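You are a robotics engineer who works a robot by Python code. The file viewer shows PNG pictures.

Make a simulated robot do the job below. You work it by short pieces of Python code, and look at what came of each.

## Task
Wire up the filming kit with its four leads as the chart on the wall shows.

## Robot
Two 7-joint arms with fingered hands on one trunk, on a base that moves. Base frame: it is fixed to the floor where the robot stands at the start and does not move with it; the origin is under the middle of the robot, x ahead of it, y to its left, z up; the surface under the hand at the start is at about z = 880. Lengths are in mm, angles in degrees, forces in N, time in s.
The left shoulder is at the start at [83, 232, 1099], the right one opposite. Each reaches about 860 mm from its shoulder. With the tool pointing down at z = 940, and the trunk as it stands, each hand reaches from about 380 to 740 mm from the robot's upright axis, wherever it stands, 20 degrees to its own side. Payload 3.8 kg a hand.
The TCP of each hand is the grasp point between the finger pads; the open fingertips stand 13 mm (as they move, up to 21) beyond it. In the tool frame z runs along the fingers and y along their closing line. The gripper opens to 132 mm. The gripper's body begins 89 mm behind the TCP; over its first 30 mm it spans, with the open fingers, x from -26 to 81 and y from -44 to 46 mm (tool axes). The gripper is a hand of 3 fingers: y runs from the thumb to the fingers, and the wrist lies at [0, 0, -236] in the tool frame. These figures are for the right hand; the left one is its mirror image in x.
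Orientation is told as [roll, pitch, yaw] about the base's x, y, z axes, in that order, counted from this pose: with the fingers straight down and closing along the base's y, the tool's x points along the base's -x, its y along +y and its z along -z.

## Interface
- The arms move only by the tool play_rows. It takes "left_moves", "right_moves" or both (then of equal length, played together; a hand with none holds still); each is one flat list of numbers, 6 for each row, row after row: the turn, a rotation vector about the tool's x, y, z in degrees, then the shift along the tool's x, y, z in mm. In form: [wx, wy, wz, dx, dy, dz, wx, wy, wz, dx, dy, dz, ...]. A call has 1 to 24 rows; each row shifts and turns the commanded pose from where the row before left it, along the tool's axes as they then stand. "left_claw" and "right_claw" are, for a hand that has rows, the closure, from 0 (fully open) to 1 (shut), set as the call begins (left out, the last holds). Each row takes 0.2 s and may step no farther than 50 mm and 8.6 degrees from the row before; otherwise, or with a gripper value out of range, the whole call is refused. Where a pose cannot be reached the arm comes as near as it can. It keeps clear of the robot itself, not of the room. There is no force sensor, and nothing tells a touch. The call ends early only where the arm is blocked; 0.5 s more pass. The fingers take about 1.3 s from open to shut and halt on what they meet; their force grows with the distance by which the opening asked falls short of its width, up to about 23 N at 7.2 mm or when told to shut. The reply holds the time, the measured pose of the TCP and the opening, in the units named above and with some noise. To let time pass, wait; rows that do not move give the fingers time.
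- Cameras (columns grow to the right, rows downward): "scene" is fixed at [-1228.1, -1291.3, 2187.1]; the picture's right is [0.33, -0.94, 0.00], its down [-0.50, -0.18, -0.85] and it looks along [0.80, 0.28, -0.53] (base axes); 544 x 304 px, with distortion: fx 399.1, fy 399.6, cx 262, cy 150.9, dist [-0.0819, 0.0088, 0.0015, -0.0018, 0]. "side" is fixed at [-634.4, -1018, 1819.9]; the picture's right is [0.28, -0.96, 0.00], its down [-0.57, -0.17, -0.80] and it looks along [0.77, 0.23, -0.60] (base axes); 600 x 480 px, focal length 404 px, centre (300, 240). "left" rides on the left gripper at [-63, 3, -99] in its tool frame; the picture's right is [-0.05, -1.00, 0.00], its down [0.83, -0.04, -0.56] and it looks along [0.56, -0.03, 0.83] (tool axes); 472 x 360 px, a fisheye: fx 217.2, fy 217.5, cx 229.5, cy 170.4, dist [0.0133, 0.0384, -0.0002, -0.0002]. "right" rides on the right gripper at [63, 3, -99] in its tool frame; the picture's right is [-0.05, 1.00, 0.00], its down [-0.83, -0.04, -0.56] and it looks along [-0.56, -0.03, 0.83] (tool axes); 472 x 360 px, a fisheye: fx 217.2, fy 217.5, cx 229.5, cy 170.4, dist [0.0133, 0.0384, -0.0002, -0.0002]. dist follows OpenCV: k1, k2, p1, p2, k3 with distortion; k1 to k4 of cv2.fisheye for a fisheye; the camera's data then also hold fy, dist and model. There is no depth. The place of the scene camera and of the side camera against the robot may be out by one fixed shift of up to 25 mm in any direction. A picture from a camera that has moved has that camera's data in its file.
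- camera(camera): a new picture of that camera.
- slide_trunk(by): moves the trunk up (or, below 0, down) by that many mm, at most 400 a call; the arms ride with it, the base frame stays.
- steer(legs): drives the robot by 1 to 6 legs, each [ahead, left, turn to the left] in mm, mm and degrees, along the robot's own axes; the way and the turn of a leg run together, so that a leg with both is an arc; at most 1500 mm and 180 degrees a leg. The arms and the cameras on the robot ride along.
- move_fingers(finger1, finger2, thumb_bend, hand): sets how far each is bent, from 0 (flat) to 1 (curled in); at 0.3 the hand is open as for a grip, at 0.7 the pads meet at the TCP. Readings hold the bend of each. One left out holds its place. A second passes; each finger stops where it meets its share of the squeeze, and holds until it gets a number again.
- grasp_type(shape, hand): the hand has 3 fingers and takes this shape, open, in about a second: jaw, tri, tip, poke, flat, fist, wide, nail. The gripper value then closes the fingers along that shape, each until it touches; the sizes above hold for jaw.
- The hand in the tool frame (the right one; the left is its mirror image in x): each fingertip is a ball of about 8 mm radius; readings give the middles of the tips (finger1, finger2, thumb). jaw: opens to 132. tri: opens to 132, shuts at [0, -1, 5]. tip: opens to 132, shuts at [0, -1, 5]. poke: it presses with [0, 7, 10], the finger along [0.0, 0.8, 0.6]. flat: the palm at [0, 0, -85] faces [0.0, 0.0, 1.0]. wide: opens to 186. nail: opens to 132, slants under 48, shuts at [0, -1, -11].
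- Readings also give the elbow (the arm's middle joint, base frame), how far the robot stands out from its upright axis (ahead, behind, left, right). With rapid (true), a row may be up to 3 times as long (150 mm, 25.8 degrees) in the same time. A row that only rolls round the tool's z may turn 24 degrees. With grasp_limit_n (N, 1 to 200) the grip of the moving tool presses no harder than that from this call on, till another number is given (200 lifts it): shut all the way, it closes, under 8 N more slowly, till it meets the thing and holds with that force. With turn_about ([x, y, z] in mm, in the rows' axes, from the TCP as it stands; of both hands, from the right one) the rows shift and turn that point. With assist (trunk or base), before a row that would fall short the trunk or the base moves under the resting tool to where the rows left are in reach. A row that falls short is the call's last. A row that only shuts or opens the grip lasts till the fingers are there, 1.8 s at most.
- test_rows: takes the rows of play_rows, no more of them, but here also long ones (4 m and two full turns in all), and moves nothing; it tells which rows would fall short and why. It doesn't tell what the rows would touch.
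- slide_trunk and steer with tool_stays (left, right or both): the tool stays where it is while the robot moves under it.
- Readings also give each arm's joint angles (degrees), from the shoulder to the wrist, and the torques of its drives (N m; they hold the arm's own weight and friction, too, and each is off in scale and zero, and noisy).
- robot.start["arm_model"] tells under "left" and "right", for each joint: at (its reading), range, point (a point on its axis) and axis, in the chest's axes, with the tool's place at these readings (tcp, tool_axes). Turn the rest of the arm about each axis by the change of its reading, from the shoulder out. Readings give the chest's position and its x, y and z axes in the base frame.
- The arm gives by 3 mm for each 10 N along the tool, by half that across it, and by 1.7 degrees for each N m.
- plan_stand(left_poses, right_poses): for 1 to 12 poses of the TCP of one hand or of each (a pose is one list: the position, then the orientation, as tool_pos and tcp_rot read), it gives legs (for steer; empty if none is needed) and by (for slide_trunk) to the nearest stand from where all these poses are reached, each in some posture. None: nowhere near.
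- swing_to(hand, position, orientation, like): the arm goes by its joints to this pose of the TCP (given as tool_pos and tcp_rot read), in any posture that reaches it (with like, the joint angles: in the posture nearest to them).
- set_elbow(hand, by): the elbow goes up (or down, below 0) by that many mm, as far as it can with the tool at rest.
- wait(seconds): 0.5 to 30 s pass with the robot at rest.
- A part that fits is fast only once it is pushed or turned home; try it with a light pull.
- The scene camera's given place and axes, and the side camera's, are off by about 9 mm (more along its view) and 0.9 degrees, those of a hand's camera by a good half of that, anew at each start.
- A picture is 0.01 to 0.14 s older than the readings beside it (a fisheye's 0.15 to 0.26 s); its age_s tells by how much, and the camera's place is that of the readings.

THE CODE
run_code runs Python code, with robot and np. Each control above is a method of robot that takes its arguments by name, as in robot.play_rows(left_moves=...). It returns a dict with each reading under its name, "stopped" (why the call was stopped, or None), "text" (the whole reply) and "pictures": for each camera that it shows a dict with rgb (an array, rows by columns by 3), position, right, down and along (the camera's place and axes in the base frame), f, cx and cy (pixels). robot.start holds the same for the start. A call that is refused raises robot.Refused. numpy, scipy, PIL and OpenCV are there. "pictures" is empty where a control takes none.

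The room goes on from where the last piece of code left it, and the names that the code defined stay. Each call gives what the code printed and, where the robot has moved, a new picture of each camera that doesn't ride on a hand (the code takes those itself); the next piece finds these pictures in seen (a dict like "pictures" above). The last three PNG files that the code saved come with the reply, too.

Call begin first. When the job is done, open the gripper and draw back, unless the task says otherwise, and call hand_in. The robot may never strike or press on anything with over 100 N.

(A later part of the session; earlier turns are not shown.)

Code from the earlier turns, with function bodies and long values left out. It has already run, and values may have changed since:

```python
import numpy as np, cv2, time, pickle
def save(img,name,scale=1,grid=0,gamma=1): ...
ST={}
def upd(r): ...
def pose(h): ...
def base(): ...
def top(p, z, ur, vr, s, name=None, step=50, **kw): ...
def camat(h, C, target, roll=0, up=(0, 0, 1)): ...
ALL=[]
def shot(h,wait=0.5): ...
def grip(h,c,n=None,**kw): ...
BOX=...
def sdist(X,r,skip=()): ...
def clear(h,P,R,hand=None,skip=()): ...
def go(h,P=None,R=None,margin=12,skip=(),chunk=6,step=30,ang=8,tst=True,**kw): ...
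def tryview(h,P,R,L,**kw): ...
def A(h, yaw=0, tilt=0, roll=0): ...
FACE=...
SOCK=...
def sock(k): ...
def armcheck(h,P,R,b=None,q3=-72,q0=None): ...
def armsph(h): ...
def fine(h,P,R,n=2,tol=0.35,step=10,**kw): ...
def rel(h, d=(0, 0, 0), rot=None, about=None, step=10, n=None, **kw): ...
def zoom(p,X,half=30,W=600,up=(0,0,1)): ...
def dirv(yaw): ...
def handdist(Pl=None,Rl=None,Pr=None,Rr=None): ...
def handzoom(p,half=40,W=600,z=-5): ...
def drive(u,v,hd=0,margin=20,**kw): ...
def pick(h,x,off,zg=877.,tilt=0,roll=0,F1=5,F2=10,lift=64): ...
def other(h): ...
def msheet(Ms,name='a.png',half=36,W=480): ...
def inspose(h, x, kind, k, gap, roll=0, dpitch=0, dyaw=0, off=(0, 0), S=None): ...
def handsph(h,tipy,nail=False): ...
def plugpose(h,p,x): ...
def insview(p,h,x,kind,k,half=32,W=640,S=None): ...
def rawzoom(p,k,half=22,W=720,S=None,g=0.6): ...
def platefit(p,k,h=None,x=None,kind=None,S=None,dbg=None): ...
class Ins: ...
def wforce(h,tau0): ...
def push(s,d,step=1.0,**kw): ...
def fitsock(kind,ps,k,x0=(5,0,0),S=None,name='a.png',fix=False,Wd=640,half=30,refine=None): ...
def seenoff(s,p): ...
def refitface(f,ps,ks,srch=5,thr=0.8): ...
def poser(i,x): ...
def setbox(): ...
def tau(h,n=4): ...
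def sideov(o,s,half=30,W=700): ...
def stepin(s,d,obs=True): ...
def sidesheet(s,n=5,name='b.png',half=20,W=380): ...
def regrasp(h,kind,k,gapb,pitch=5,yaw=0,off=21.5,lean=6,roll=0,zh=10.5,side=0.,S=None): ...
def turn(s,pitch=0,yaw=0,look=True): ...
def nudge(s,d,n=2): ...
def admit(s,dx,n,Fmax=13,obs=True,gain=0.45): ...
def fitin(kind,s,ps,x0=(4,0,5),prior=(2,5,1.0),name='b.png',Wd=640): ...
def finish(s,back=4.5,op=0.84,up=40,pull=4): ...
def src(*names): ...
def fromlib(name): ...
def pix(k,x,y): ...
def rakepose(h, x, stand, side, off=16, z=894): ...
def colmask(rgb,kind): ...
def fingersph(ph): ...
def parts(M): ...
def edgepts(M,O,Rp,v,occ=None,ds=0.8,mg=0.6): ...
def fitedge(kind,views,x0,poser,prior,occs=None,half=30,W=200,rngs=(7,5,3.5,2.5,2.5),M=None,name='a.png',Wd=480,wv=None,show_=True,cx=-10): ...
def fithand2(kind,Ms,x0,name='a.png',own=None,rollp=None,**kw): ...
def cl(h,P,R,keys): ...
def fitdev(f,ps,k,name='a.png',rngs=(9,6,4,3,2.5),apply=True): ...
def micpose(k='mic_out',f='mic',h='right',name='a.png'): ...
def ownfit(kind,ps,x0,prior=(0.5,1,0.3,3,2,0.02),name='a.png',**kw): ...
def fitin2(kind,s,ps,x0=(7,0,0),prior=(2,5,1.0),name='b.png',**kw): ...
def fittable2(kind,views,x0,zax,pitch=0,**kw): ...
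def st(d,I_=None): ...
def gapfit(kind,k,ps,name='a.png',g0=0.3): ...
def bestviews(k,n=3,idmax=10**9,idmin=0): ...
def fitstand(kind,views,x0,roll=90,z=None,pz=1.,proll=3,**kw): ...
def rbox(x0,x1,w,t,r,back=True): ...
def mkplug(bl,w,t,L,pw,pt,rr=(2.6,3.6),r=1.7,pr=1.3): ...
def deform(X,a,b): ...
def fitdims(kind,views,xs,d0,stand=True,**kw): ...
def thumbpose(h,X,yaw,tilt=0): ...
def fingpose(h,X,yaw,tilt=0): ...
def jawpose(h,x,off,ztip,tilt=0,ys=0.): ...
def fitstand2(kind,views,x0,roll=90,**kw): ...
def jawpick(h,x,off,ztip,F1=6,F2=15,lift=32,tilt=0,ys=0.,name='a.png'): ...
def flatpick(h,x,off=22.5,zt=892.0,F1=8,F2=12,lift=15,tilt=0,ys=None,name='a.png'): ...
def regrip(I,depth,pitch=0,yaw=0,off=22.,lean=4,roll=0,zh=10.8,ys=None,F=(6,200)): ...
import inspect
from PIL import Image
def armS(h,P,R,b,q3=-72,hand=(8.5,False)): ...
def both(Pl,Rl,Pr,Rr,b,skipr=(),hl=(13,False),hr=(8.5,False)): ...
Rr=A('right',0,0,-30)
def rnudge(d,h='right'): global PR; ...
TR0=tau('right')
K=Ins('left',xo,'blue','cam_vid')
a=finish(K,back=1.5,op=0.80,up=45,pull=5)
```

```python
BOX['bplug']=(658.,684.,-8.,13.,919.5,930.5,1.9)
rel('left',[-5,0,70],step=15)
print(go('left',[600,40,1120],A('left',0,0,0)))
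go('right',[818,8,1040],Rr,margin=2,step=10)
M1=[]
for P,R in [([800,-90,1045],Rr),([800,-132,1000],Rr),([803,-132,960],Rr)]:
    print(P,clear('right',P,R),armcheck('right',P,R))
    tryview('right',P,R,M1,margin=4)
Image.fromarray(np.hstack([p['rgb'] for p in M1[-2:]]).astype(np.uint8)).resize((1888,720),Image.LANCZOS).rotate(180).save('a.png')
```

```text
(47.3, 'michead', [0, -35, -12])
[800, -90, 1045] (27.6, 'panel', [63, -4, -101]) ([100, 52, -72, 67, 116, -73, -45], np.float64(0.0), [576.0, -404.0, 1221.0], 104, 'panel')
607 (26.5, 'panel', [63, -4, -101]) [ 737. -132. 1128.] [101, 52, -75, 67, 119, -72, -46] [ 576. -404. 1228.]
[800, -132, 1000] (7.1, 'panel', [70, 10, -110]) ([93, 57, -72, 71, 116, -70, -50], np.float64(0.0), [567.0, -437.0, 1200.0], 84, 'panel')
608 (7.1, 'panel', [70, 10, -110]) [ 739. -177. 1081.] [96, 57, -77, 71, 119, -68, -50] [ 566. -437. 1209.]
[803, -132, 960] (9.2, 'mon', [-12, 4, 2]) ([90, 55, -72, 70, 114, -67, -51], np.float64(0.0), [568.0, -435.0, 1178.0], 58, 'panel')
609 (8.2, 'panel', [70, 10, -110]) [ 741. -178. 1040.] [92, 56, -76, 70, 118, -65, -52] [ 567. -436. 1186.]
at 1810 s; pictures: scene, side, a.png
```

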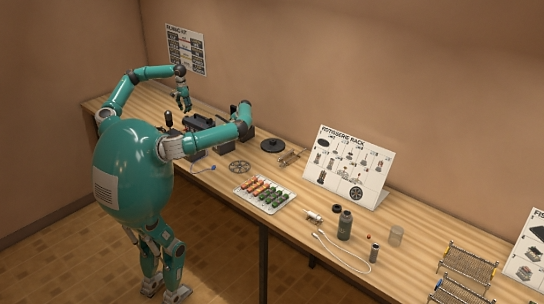

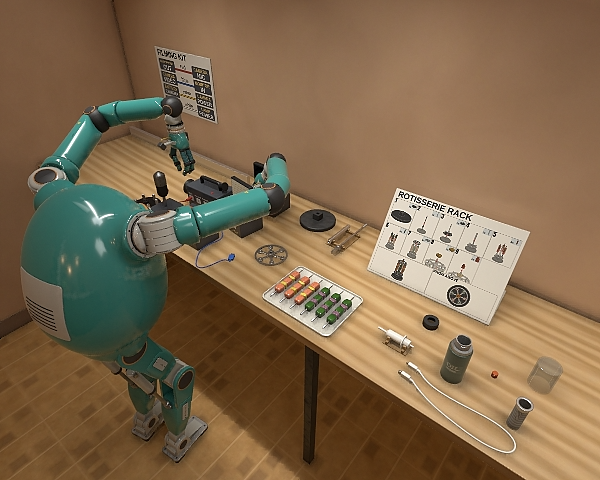

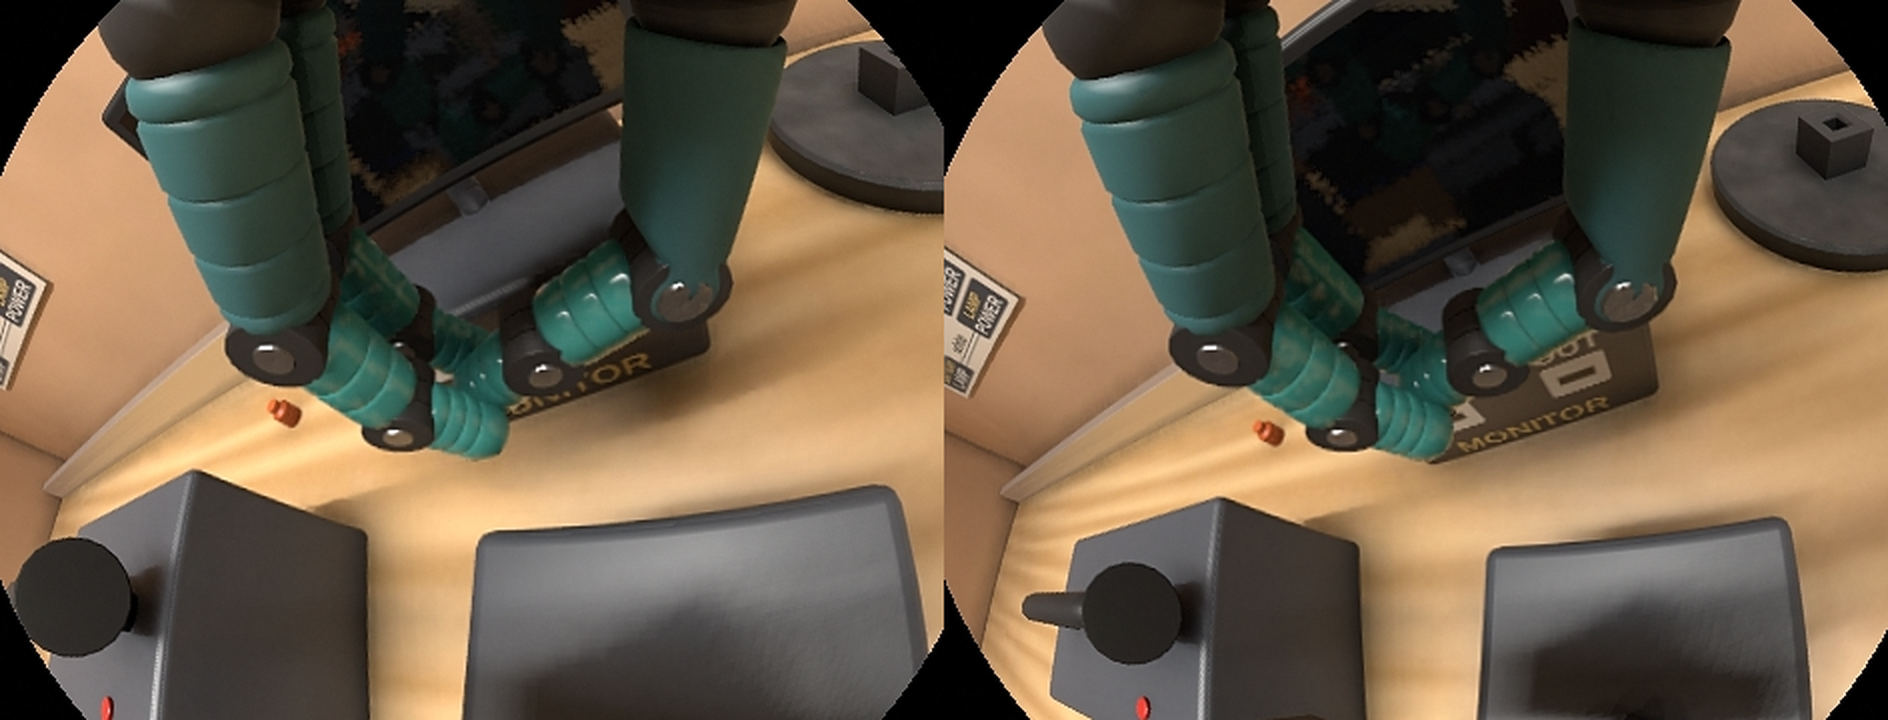

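```python
fine('right',[807,-136,945],Rr,n=1,step=6)
PR,RR=pose('right'); TR0=tau('right')
for i in range(13):
    f=rnudge([2,0,0])
    if abs(f[0])>16: break
a=shot('right',0); print(a['toolf'][0])
```

```text
R [ 808.  -134.9  943.7] read [ 811.2 -135.1  944.4] F [-0.1 -0.1  0.2]
   R [ 810.  -134.9  943.7] read [ 810.6 -133.6  945.5] F [-0.1 -0.1  0.3]
   R [ 812.  -134.9  943.7] read [ 813.1 -135.   944.5] F [-0.  -0.   0.2]
   R [ 814.  -134.9  943.7] read [ 815.2 -135.7  945.3] F [ 2.  -0.2  1.7]
   R [ 816.  -134.9  943.7] read [ 815.3 -134.8  944.9] F [4.9 0.9 1.2]
   R [ 818.  -134.9  943.7] read [ 815.5 -134.5  944.5] F [7.9 1.5 0.4]
   R [ 820.  -134.9  943.7] read [ 818.3 -134.8  944.4] F [8.3 0.4 0.9]
   R [ 822.  -134.9  943.7] read [ 819.8 -135.4  944.9] F [ 7.7 -0.1 -0.3]
   R [ 824.  -134.9  943.7] read [ 821.3 -134.8  944.1] F [ 8.5  0.  -0.7]
   R [ 826.  -134.9  943.7] read [ 823.9 -134.1  945. ] F [ 8.2 -0.1  0.6]
   R [ 828.  -134.9  943.7] read [ 824.5 -133.8  945.4] F [ 8.3 -0.4  0.8]
   R [ 830.  -134.9  943.7] read [ 827.5 -134.4  945.3] F [8.3 0.  0.5]
   R [ 832.  -134.9  943.7] read [ 829.4 -135.9  944.4] F [ 8.7  0.2 -0.6]
[ 829.32950923 -134.41359082  945.83204671]
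at 1834 s; pictures: scene, side
```

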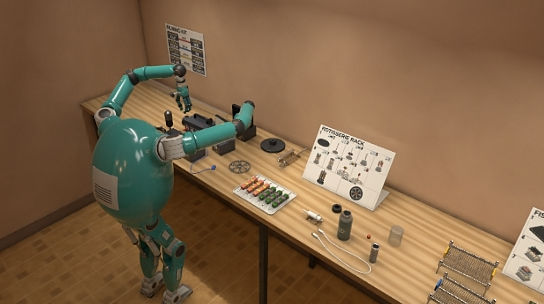

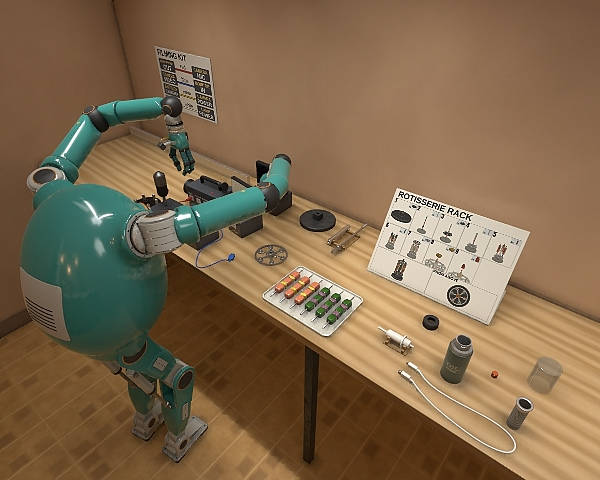

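```python
rnudge([1.5,0,0]); rnudge([1.5,0,0]); rel('right',[-22,0,0],step=6)
FACE['mon']['u']+=17; setbox(); b=BOX['scr']; BOX['scr']=(b[0]+17,b[1]+17)+tuple(b[2:]); print(BOX['mon'],BOX['scr'])
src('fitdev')
M2=[]
for P,R in [([812,-170,975],Rr),([812,-190,1000],A('right',10,0,-30)),([812,-75,1010],A('right',-10,0,-10)),([812,-100,1060],A('right',0,0,-15))]:
    tryview('right',P,R,M2,margin=4)
x=fitdev('mon',M2,'mon_in',apply=False); print(x)
```

```text
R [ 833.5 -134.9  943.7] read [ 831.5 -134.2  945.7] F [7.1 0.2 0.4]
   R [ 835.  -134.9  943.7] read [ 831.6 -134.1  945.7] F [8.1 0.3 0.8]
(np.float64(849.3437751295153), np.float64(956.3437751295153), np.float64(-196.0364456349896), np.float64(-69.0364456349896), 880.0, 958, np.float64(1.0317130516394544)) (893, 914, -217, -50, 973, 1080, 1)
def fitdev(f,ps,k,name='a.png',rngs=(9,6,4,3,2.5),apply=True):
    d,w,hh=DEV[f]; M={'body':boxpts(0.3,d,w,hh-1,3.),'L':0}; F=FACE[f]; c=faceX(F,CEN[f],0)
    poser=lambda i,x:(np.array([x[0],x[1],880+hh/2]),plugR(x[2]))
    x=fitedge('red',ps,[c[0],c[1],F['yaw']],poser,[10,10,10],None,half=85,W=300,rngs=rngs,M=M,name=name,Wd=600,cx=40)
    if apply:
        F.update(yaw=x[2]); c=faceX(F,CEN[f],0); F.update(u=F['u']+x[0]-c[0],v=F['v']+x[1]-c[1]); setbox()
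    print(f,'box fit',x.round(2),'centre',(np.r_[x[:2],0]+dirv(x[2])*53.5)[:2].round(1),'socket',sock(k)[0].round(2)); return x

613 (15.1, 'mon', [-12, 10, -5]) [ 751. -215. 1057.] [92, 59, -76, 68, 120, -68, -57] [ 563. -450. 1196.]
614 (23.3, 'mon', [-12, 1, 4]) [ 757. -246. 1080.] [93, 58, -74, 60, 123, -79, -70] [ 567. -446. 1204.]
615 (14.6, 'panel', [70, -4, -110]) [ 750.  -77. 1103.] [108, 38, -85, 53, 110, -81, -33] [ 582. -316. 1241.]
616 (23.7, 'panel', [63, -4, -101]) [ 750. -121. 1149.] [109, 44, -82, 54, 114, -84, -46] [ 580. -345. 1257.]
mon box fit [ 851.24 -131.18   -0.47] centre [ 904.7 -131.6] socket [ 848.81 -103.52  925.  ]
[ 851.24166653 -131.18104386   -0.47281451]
at 1847 s; pictures: scene, side
```

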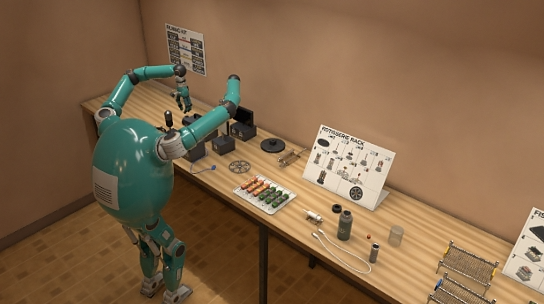

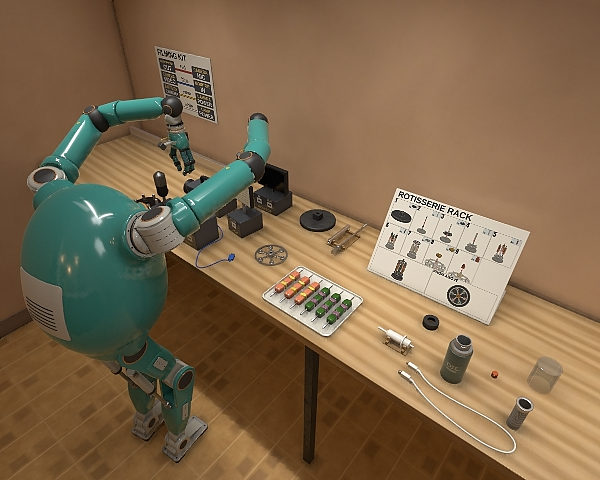

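```python
print(SOCK)
grip('right',0.55)
M2=[]
for P,R in [([812,-115,1015],A('right',0,0,-10)),([815,-150,975],A('right',0,0,-10)),([812,-200,985],A('right',15,0,-25)),([812,-260,1000],A('right',30,0,-25))]:
    tryview('right',P,R,M2,margin=4)
ks=[k for k in SOCK if SOCK[k][0]=='mon']
x=refitface('mon',M2,ks,srch=6,thr=0.75)
Image.fromarray(np.vstack([np.hstack([p['rgb'] for p in M2[:2]]),np.hstack([p['rgb'] for p in M2[-2:]])]).astype(np.uint8)).resize((1416,1080),Image.LANCZOS).rotate(180).save('a.png')
```

```text
{'bat_cam': ('bat', np.float64(-33.61211678265219)), 'bat_lamp': ('bat', np.float64(32.350420536927906)), 'mic_out': ('mic', np.float64(0.7263687836485114)), 'cam_mic': ('cam', np.float64(-70.02692570748927)), 'cam_ph': ('cam', np.float64(-25.757422609742605)), 'cam_pow': ('cam', np.float64(20.20112701765149)), 'cam_vid': ('cam', np.float64(66.2242479528798)), 'lamp_pow': ('lamp', np.float64(-0.5947779225992337)), 'mon_in': ('mon', np.float64(-28.489084465129938)), 'mon_out': ('mon', np.float64(31.468995510951505))}
617 (23.9, 'panel', [63, 10, -101]) [ 750. -130. 1107.] [106, 43, -84, 57, 110, -83, -45] [ 582. -353. 1237.]
618 (16.5, 'panel', [70, 10, -110]) [ 753. -163. 1067.] [103, 47, -86, 61, 110, -78, -47] [ 580. -376. 1227.]
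619 (20.0, 'panel', [70, 10, -110]) [ 762. -252. 1070.] [95, 55, -76, 57, 120, -82, -75] [ 571. -431. 1203.]
620 (35.9, 'scr', [-30, 0, -112]) [ 778. -321. 1085.] [95, 53, -74, 43, 119, -96, -99] [ 571. -420. 1202.]
mon 5 was [ 849.33 -132.      1.03] now [ 849.15 -130.99    0.42] res 0.85
at 1856 s; pictures: scene, side, a.png
```

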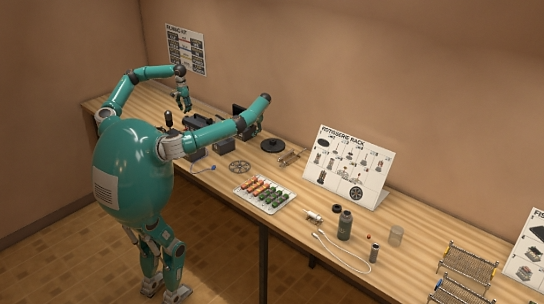

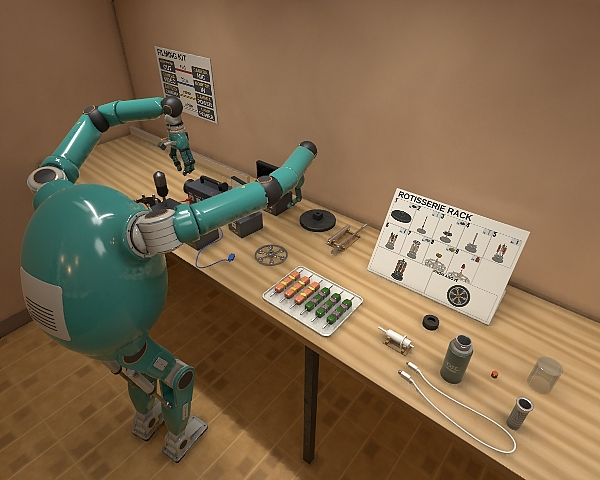

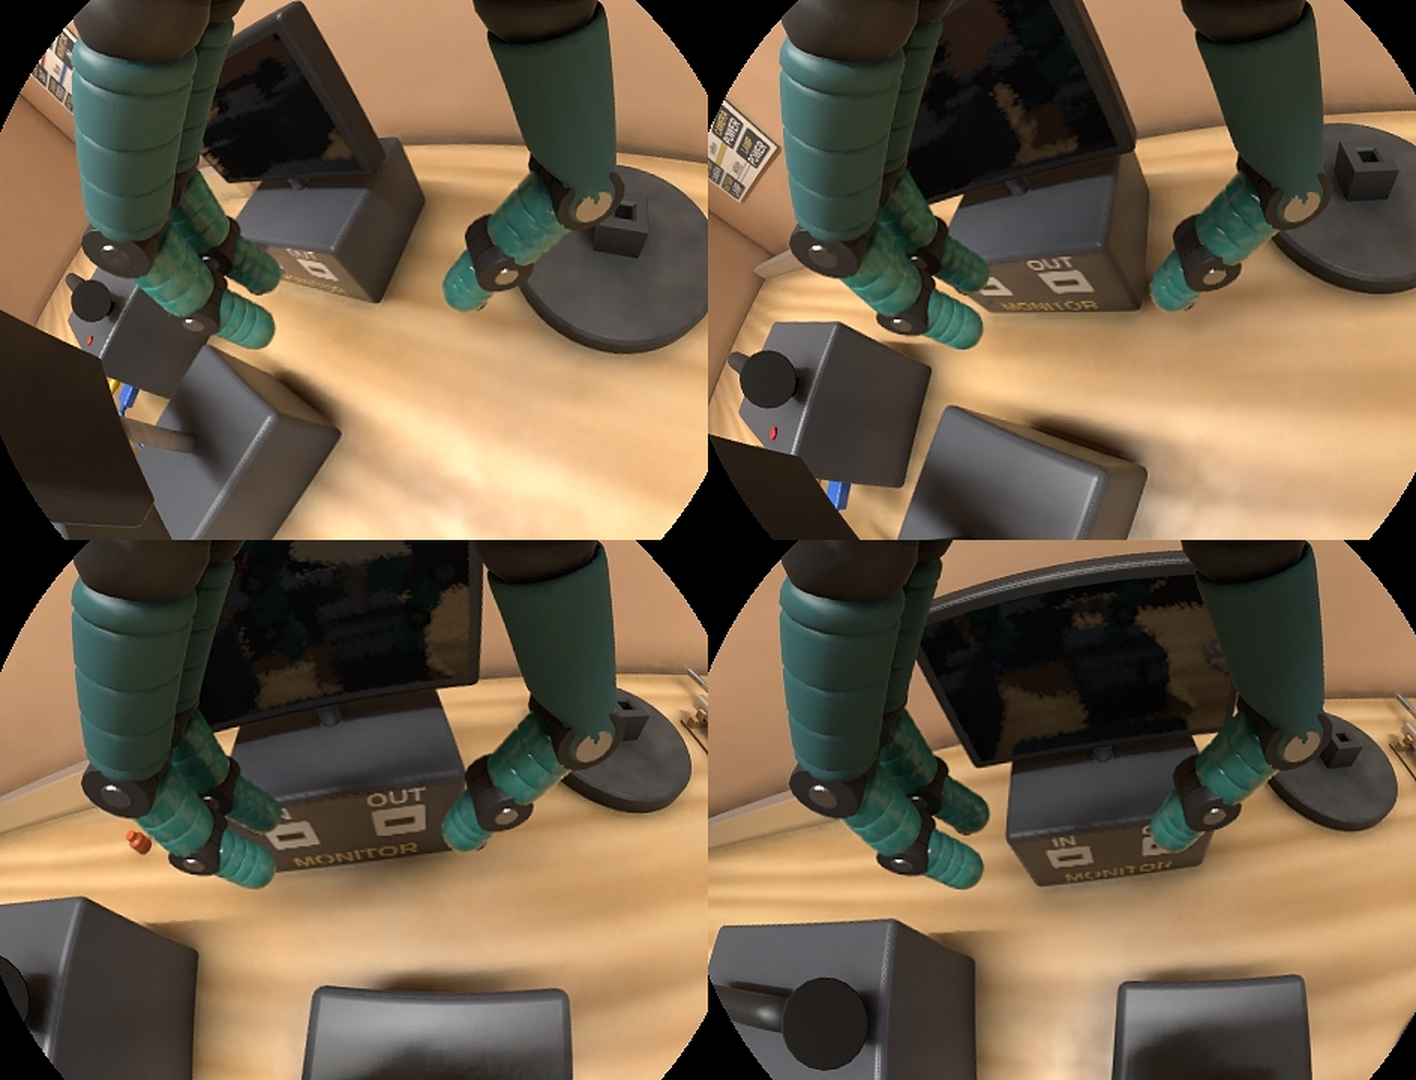

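```python
FACE['mon'].update(u=849.3,v=-131.0,yaw=0.2); setbox(); print(sock('mon_in'))
go('right',[790,-330,1060],A('right',10,0,-20)); go('right',[620,-450,1080],A('right',0,0,-10))
go('left',[590,-30,1130],A('left',0,0,0))
Pi,Ri=inspose('left',np.array([22.5,1,9.5,0,-3,0]),'blue','mon_in',-9); Pp=np.array([869,-183,968.]); Rp=A('right',0,0,-45)
print(Pi,clear('left',Pi,Ri,hand=(16,True),skip=('mon',)),clear('right',Pp,Rp,hand=(8.5,False),skip=('mon',)),clear('right',Pp,Rp,hand=(8.5,False)))
for b in [(180,-280,0),(180,-220,0),(182,-250,3),(182,-200,4)]:
    print(b,both(Pi,Ri,Pp,Rp,b,hl=(16,True)))
```

```text
(array([ 849.20055454, -102.5110891 ,  925.        ]), 0.2)
move off by [ 1.7 -1.5  2.4] 0.2
move off by [-2.   2.   1.2] 0.2
[ 827.2322061  -103.58777951  914.3354604 ] (18.7, 'panel', [-70, -4, -110]) (2.3, 'scr', [-12, 48, -41]) (-7.2, 'mon', [0, -8, 4])
(180, -280, 0) {'ql': [94, 35, -72, 46, 87, -85, -60], 'el': np.float64(0.0), 'qr': [100, 11, -75, 11, 134, -69, -78], 'er': np.float64(32.9), 'd': 9, 'al': (18, 'panel'), 'ar': (115, 'scr')}
(180, -220, 0) {'ql': [97, 27, -72, 39, 86, -85, -58], 'el': np.float64(0.0), 'qr': [99, 16, -74, 11, 134, -74, -82], 'er': np.float64(23.2), 'd': 9, 'al': (20, 'panel'), 'ar': (107, 'scr')}
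(182, -250, 3) {'ql': [97, 24, -72, 35, 86, -85, -63], 'el': np.float64(0.0), 'qr': [99, 16, -74, 11, 134, -73, -80], 'er': np.float64(16.3), 'd': 9, 'al': (16, 'panel'), 'ar': (104, 'scr')}
(182, -200, 4) {'ql': [102, 8, -72, 11, 87, -85, -71], 'el': np.float64(0.0), 'qr': [97, 22, -74, 11, 135, -77, -84], 'er': np.float64(6.6), 'd': 9, 'al': (12, 'panel'), 'ar': (99, 'scr')}
at 1861 s; pictures: scene, side
```

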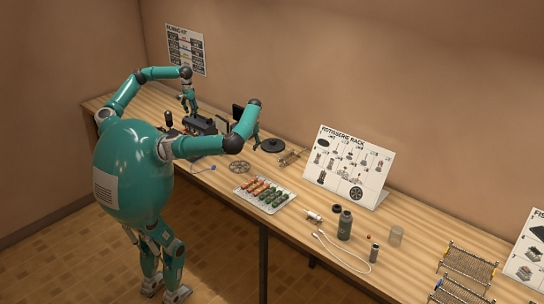

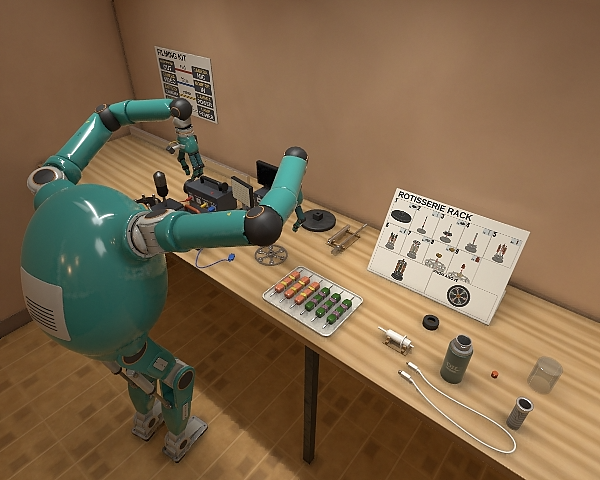

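```python
for yaw,tilt,roll in [(-20,0,-45),(-30,0,-45),(-20,10,-45),(-30,0,-35),(0,15,-45)]:
    Rp=A('right',yaw,tilt,roll); Pp=np.array([870,-183,970.])
    print((yaw,tilt,roll),cl('right',Pp,Rp,['scr','panel','mon']))
    for b in [(180,-280,0),(180,-250,2)]:
        print('   ',b,both(Pi,Ri,Pp,Rp,b,hl=(16,True)))
```

```text
(-20, 0, -45) {'scr': -6.1, 'panel': 60.6, 'mon': 1.3}
    (180, -280, 0) {'ql': [94, 35, -72, 46, 87, -85, -60], 'el': np.float64(0.0), 'qr': [98, 18, -72, 31, 119, -53, -49], 'er': np.float64(0.0), 'd': 12, 'al': (18, 'panel'), 'ar': (108, 'scr')}
    (180, -250, 2) {'ql': [97, 26, -72, 37, 86, -85, -62], 'el': np.float64(0.0), 'qr': [95, 29, -72, 44, 117, -51, -45], 'er': np.float64(0.0), 'd': 12, 'al': (17, 'panel'), 'ar': (108, 'scr')}
(-30, 0, -45) {'scr': -9.9, 'panel': 50.8, 'mon': -0.5}
    (180, -280, 0) {'ql': [94, 35, -72, 46, 87, -85, -60], 'el': np.float64(0.0), 'qr': [96, 24, -72, 47, 103, -45, -25], 'er': np.float64(0.0), 'd': 13, 'al': (18, 'panel'), 'ar': (89, 'panel')}
    (180, -250, 2) {'ql': [97, 26, -72, 37, 86, -85, -62], 'el': np.float64(0.0), 'qr': [93, 32, -72, 56, 102, -44, -22], 'er': np.float64(0.0), 'd': 13, 'al': (17, 'panel'), 'ar': (89, 'panel')}
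(-20, 10, -45) {'scr': -6.1, 'panel': 45.0, 'mon': 1.6}
    (180, -280, 0) {'ql': [94, 35, -72, 46, 87, -85, -60], 'el': np.float64(0.0), 'qr': [95, 25, -72, 52, 96, -42, -24], 'er': np.float64(0.0), 'd': 12, 'al': (18, 'panel'), 'ar': (79, 'panel')}
    (180, -250, 2) {'ql': [97, 26, -72, 37, 86, -85, -62], 'el': np.float64(0.0), 'qr': [93, 34, -72, 60, 95, -42, -22], 'er': np.float64(0.0), 'd': 12, 'al': (17, 'panel'), 'ar': (79, 'panel')}
(-30, 0, -35) {'scr': -11.8, 'panel': 56.2, 'mon': 3.7}
    (180, -280, 0) {'ql': [94, 35, -72, 46, 87, -85, -60], 'el': np.float64(0.0), 'qr': [102, 15, -72, 30, 104, -57, -29], 'er': np.float64(0.0), 'd': 13, 'al': (18, 'panel'), 'ar': (85, 'panel')}
    (180, -250, 2) {'ql': [97, 26, -72, 37, 86, -85, -62], 'el': np.float64(0.0), 'qr': [98, 26, -72, 44, 101, -56, -23], 'er': np.float64(0.0), 'd': 13, 'al': (17, 'panel'), 'ar': (88, 'panel')}
(0, 15, -45) {'scr': 2.6, 'panel': 58.6, 'mon': 2.8}
    (180, -280, 0) {'ql': [94, 35, -72, 46, 87, -85, -60], 'el': np.float64(0.0), 'qr': [97, 20, -72, 35, 119, -50, -62], 'er': np.float64(0.0), 'd': 10, 'al': (18, 'panel'), 'ar': (111, 'panel')}
    (180, -250, 2) {'ql': [97, 26, -72, 37, 86, -85, -62], 'el': np.float64(0.0), 'qr': [94, 30, -72, 47, 117, -48, -59], 'er': np.float64(0.0), 'd': 10, 'al': (17, 'panel'), 'ar': (112, 'scr')}
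at 1861 s; pictures: none, as the robot has not moved
```

```python
r=drive(165,-280,0,tool_stays='both'); print(base(),pose('left')[0].round(1),pose('right')[0].round(1),np.round(ST['left_joint angles']),np.round(ST['right_joint angles']))
B1=[]
for P,R in [([560,-330,985],A('right',20,0,-20)),([545,-275,945],A('right',10,0,-10)),([540,-245,935],A('right',10,0,5))]:
    tryview('right',P,R,B1)
X=np.array([545,-252,888.])
save(np.hstack([zoom(p,X,40,600)['rgb'] for p in B1]),'a.png',gamma=0.7)
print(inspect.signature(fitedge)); 
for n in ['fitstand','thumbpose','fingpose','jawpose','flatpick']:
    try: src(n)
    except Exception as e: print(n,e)
```

```text
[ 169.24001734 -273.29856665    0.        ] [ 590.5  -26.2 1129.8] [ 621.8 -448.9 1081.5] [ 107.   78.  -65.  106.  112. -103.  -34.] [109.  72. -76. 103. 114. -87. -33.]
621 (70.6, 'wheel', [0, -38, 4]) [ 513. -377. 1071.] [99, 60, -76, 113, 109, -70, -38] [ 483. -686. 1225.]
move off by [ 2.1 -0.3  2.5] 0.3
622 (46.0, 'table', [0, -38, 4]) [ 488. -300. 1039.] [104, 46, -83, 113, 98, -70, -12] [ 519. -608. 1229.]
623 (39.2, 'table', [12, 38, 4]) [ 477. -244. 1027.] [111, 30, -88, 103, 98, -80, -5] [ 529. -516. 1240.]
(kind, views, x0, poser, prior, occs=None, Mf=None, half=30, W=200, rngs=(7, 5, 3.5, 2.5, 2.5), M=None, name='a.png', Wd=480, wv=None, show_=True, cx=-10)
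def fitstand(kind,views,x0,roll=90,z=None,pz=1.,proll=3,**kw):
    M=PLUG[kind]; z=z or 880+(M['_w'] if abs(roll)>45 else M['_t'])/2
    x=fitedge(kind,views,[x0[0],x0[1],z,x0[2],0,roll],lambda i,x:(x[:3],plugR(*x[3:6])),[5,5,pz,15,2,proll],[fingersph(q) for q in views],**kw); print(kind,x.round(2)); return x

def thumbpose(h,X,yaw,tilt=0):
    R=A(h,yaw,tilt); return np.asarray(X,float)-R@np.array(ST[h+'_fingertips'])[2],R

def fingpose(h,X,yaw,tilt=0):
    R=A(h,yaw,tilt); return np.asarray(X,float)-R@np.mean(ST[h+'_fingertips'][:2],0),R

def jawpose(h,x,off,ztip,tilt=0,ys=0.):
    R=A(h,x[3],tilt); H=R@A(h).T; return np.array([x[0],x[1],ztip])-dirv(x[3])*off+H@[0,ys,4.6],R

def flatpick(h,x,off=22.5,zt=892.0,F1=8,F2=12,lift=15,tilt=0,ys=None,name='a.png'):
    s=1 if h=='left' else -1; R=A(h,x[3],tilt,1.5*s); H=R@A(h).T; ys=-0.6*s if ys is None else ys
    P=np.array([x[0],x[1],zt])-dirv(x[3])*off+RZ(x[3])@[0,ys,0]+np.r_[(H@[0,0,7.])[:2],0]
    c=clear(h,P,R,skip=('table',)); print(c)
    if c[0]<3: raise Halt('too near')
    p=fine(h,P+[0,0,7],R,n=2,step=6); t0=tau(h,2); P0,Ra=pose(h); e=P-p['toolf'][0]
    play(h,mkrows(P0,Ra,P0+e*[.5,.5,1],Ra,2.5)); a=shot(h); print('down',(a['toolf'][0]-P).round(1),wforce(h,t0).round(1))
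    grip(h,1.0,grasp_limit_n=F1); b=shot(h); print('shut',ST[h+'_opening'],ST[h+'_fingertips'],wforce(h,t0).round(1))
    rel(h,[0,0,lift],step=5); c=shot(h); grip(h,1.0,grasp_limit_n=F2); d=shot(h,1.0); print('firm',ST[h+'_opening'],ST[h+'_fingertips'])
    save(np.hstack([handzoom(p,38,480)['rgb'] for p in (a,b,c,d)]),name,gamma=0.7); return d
at 1871 s; pictures: scene, side, a.png
```

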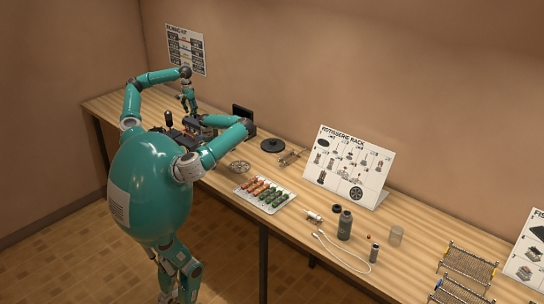

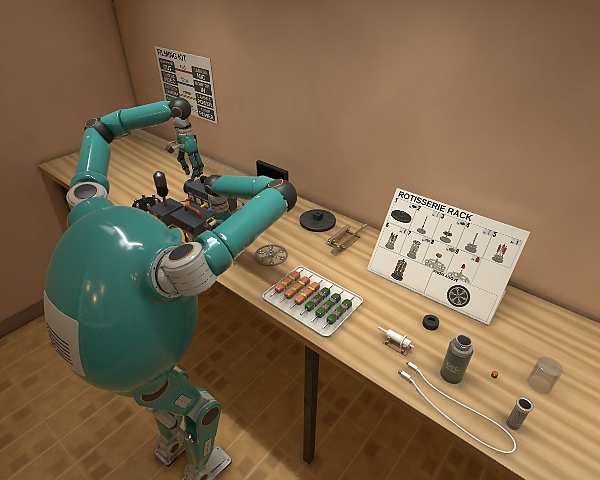

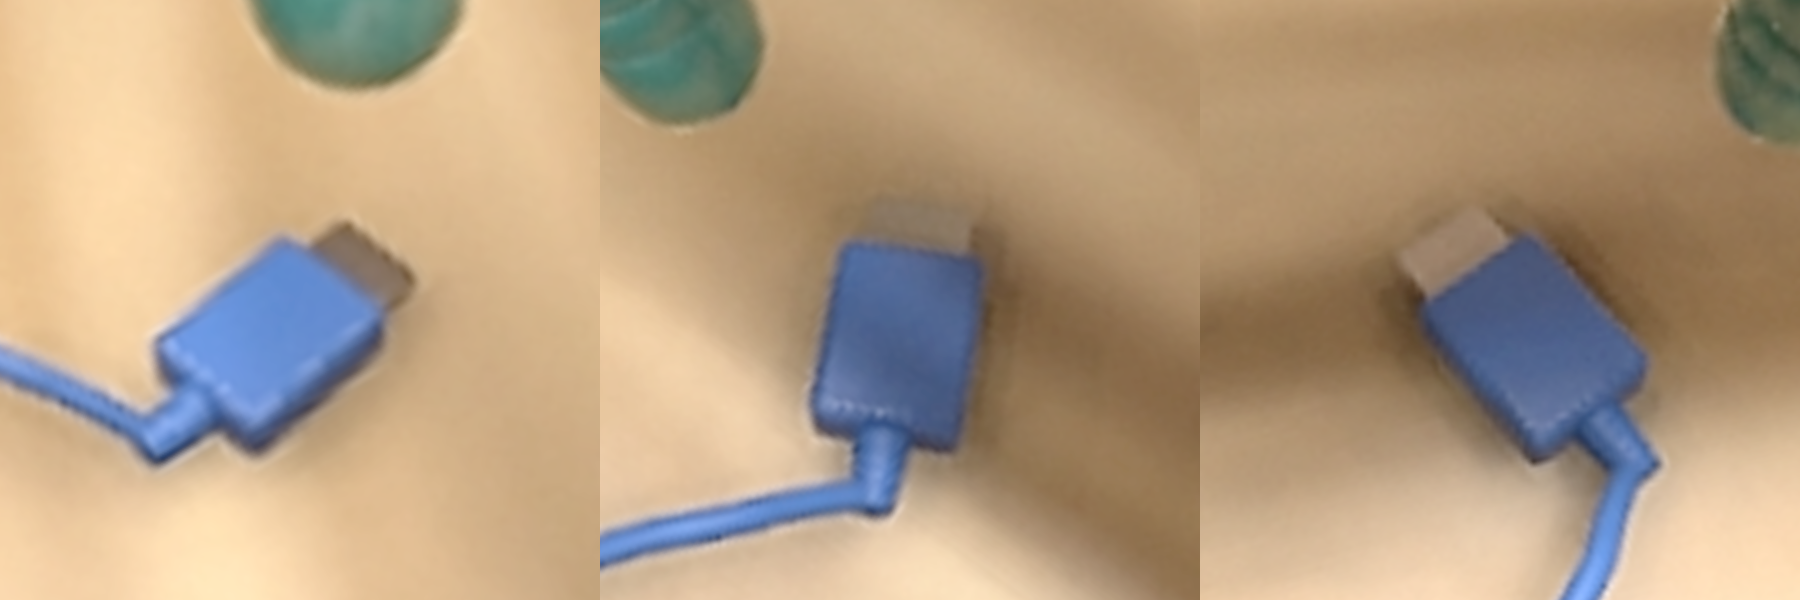

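```python
xb=fitstand2('blue',B1,[556,-256,-10],roll=0,pz=0.5,proll=3,name='a.png')
p=tryview('right',[560,-260,1060],A('right',10,-10,-10),[])
top(p,882,(400,720),(-400,-60),3,'b.png')
```

```text
blue [ 551.45 -248.93  884.18   30.81    0.3    -1.04]
624 (46.7, 'table', [-12, 38, 4]) [ 517. -283. 1161.] [111, 42, -73, 95, 118, -87, -22] [ 519. -579. 1265.]
at 1873 s; pictures: scene, side, a.png, b.png
```

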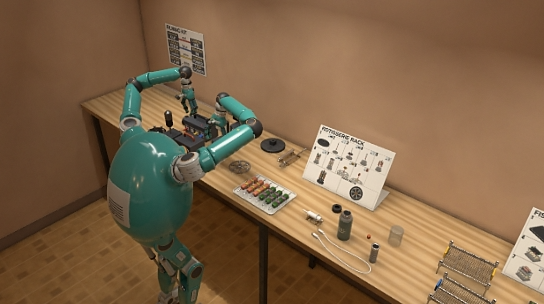

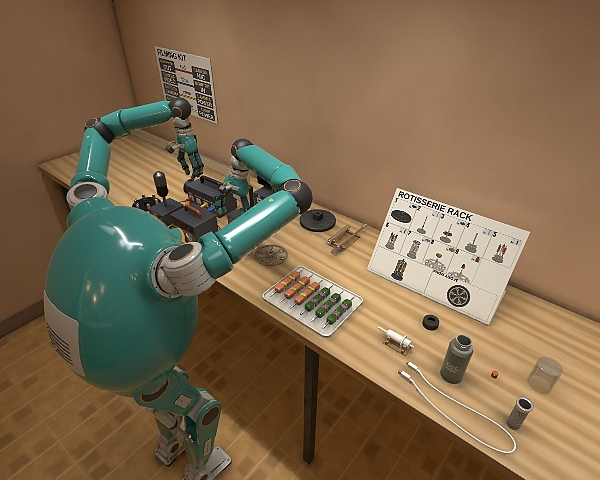

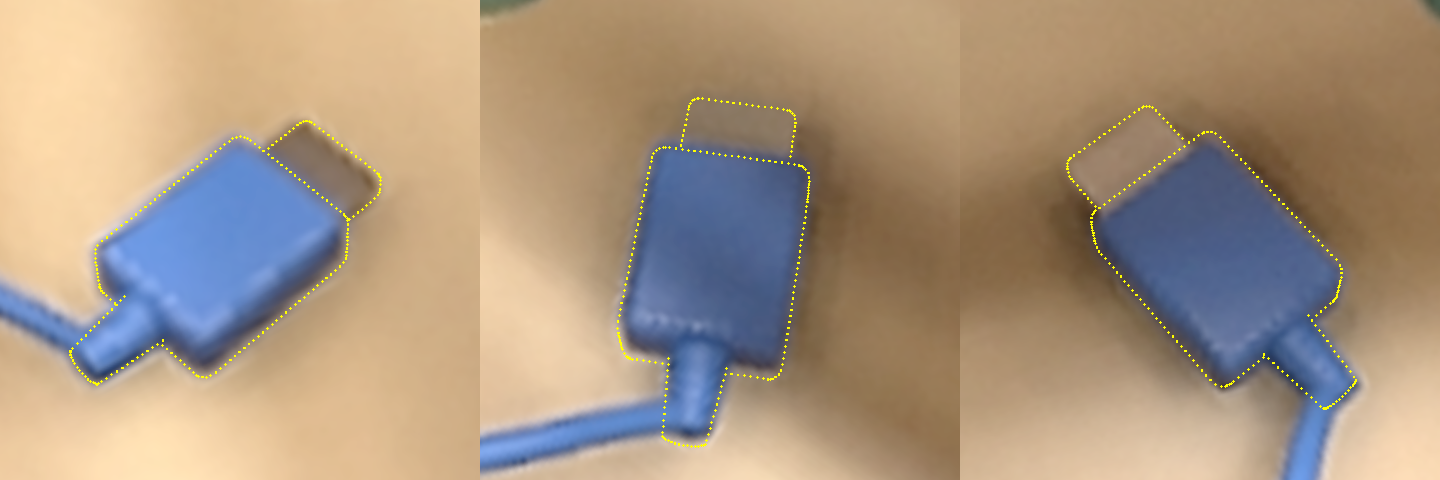

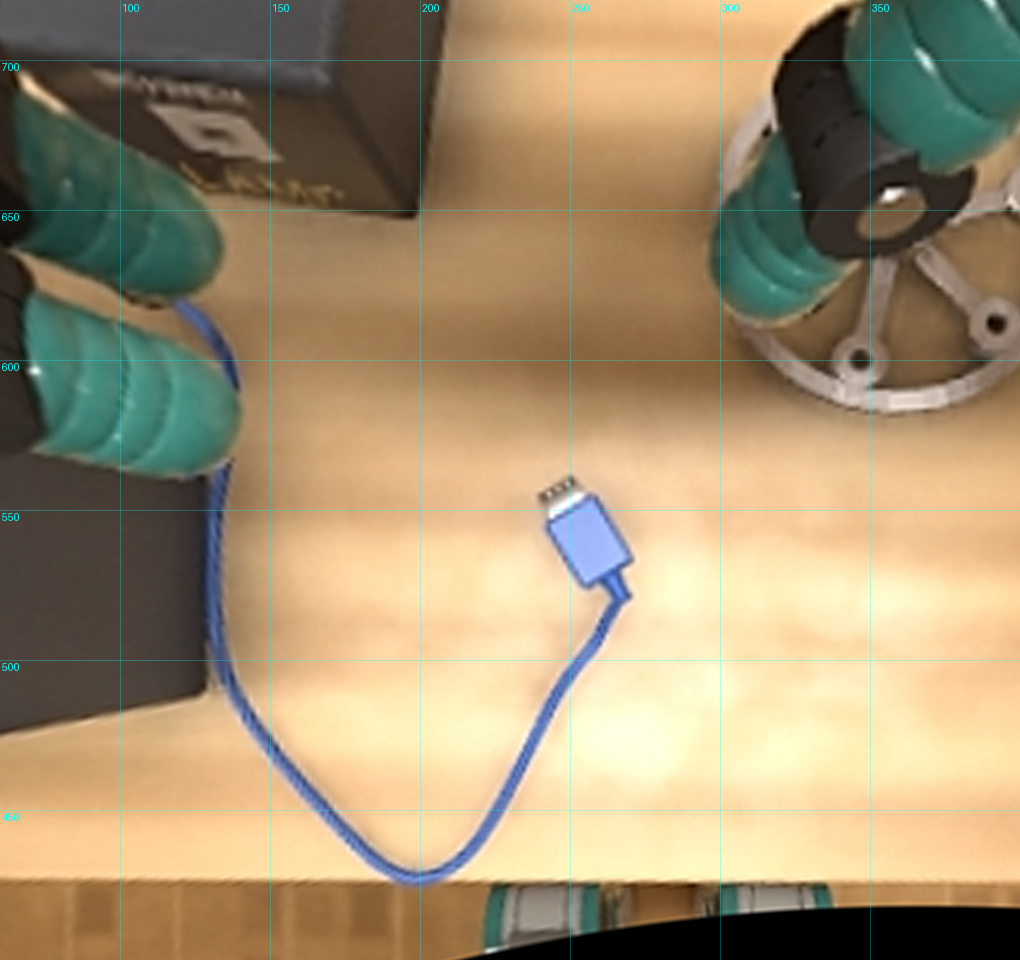

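```python
print(go('right',[600,-520,1060],A('right',20,0,-20)))
upd(robot.grasp_type(shape='nail',hand='left')); grip('left',0.765); print(ST['left_opening'],ST['left_fingertips'])
yw=xb[3]; G=np.array([xb[0],xb[1],0])-dirv(yw)*22.5
Rg=A('left',yw,0,0)
print(armcheck('left',G+[0,0,877],Rg),clear('left',G+[0,0,877],Rg,skip=('table',)))
print(go('left',[545,-220,1130],A('left',15,0,0)),handdist())
print(go('left',G+[0,0,935],Rg),handdist(),np.round(ST['left_joint angles']),sdist(*armsph('left')))
p1=shot('left'); print(go('left',G+[0,0,900],Rg,margin=5,skip=('table',))); p2=shot('left')
xb2=fitstand2('blue',[p1,p2],xb[[0,1,3]],roll=0,name='a.png')
```

```text
(104.0, 'panel', [-30, 0, -112])
31.7 [[-12.4, 23.3, -10.5], [11.9, 23.5, -10.9], [0.0, -24.8, -11.8]]
([86, 36, -72, 112, 79, -91, 34], np.float64(0.0), [521.0, 38.0, 1116.0], 14, 'michead') (32.2, 'wheel', [12, 53, -33])
(92.8, 'michead', [0, -51, -28]) 194.1
(58.5, 'table', [12, 24, -12]) 171.8 [105.  40. -84. 114.  94. -79.  35.] (np.float64(80.6609189095035), 'michead', np.int64(13))
(42.5, 'wheel', [12, 45, -16])
blue [ 550.65 -249.28  884.97   31.62   -1.68    0.02]
at 1886 s; pictures: scene, side, a.png
```

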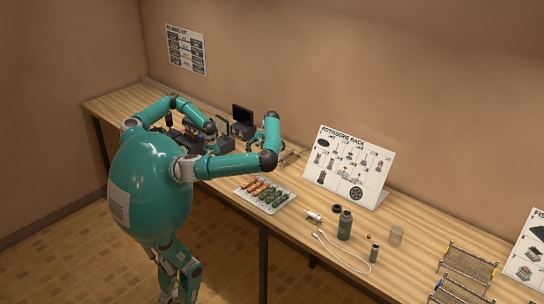

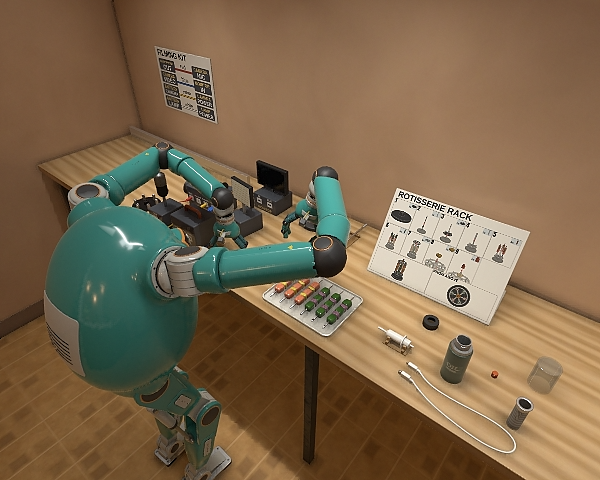

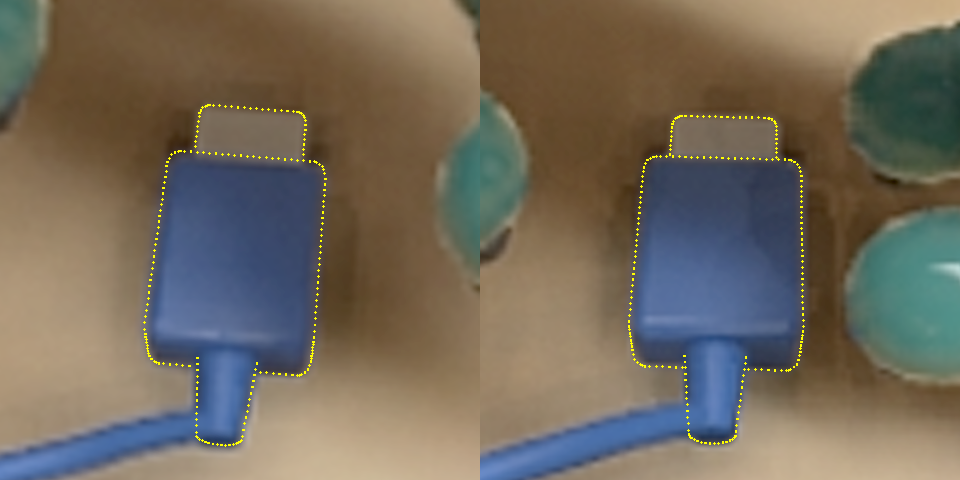

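```python
d=pick('left',xb2[[0,1,3]],22.3,zg=876.5,lift=40)
print(sdist(*armsph('left')))
```

```text
down [ 531.4 -261.6  877.2] [ 532.2 -261.8    0. ]
shut 11.2 [[-11.6, 8.5, -10.6], [12.3, 15.1, -10.6], [0.2, -17.4, -12.0]]
lifted 9.9 [[-11.9, 8.2, -9.9], [12.1, 15.2, -9.5], [0.2, -17.4, -12.0]]
firm 9.5 [[-11.8, 7.5, -9.9], [12.2, 15.6, -10.7], [0.5, -16.9, -12.1]]
(np.float64(72.70644487254535), 'michead', np.int64(13))
at 1895 s; pictures: scene, side, a.png
```

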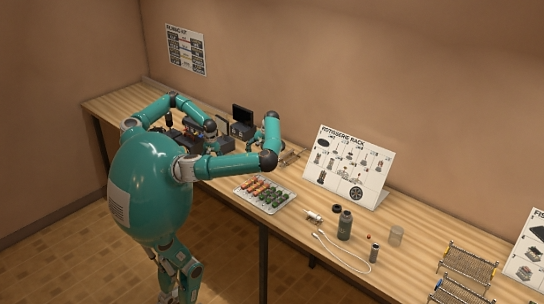

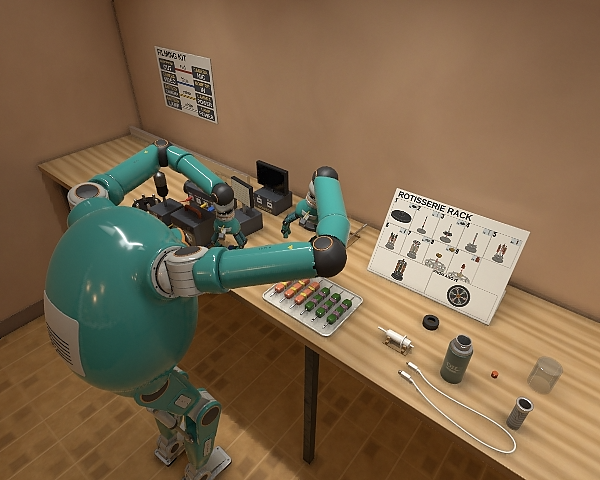

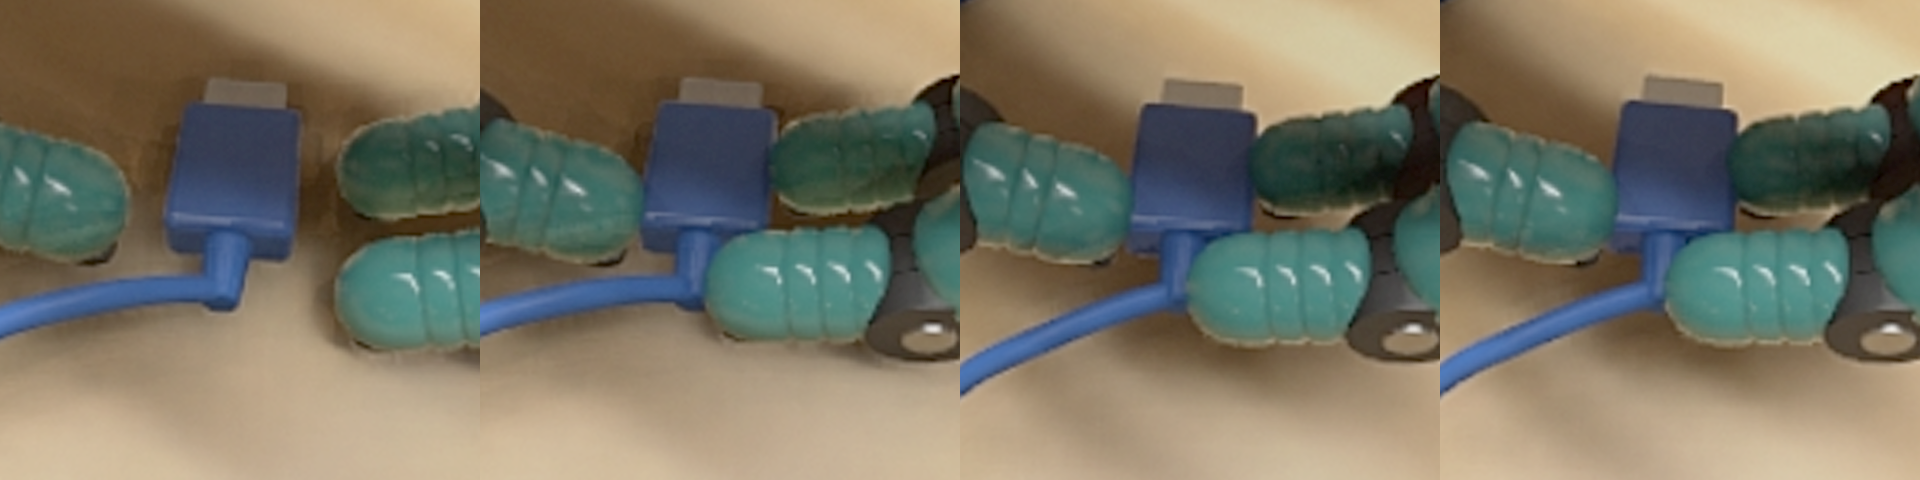

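```python
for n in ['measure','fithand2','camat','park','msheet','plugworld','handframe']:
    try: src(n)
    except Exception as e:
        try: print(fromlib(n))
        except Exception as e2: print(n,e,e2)
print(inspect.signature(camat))
```

```text
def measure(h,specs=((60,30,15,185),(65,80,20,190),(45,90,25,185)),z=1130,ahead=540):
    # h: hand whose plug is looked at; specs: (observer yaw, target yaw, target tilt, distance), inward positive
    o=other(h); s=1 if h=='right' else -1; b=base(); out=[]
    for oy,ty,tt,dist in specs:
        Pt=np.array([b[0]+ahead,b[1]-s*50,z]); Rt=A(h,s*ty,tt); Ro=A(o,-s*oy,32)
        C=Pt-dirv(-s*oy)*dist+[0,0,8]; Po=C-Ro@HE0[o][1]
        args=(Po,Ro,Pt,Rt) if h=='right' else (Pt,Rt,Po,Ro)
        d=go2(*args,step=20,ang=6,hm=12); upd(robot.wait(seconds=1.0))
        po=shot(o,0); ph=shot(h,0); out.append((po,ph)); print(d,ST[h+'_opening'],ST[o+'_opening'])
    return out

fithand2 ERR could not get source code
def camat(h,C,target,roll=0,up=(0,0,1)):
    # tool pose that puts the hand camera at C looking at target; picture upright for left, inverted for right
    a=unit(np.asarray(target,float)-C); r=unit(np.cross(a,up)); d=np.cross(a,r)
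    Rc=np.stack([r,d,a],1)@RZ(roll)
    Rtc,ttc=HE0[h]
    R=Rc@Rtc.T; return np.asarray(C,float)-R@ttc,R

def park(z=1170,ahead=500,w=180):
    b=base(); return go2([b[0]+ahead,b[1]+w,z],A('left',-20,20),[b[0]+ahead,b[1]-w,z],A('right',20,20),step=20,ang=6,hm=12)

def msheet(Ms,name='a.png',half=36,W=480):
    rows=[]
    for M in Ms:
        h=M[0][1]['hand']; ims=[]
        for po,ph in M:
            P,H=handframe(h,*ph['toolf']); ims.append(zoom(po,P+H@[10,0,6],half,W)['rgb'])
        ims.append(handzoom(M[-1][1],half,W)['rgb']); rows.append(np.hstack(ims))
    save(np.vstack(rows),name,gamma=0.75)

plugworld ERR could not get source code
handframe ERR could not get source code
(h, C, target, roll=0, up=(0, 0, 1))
at 1895 s; pictures: none, as the robot has not moved
```

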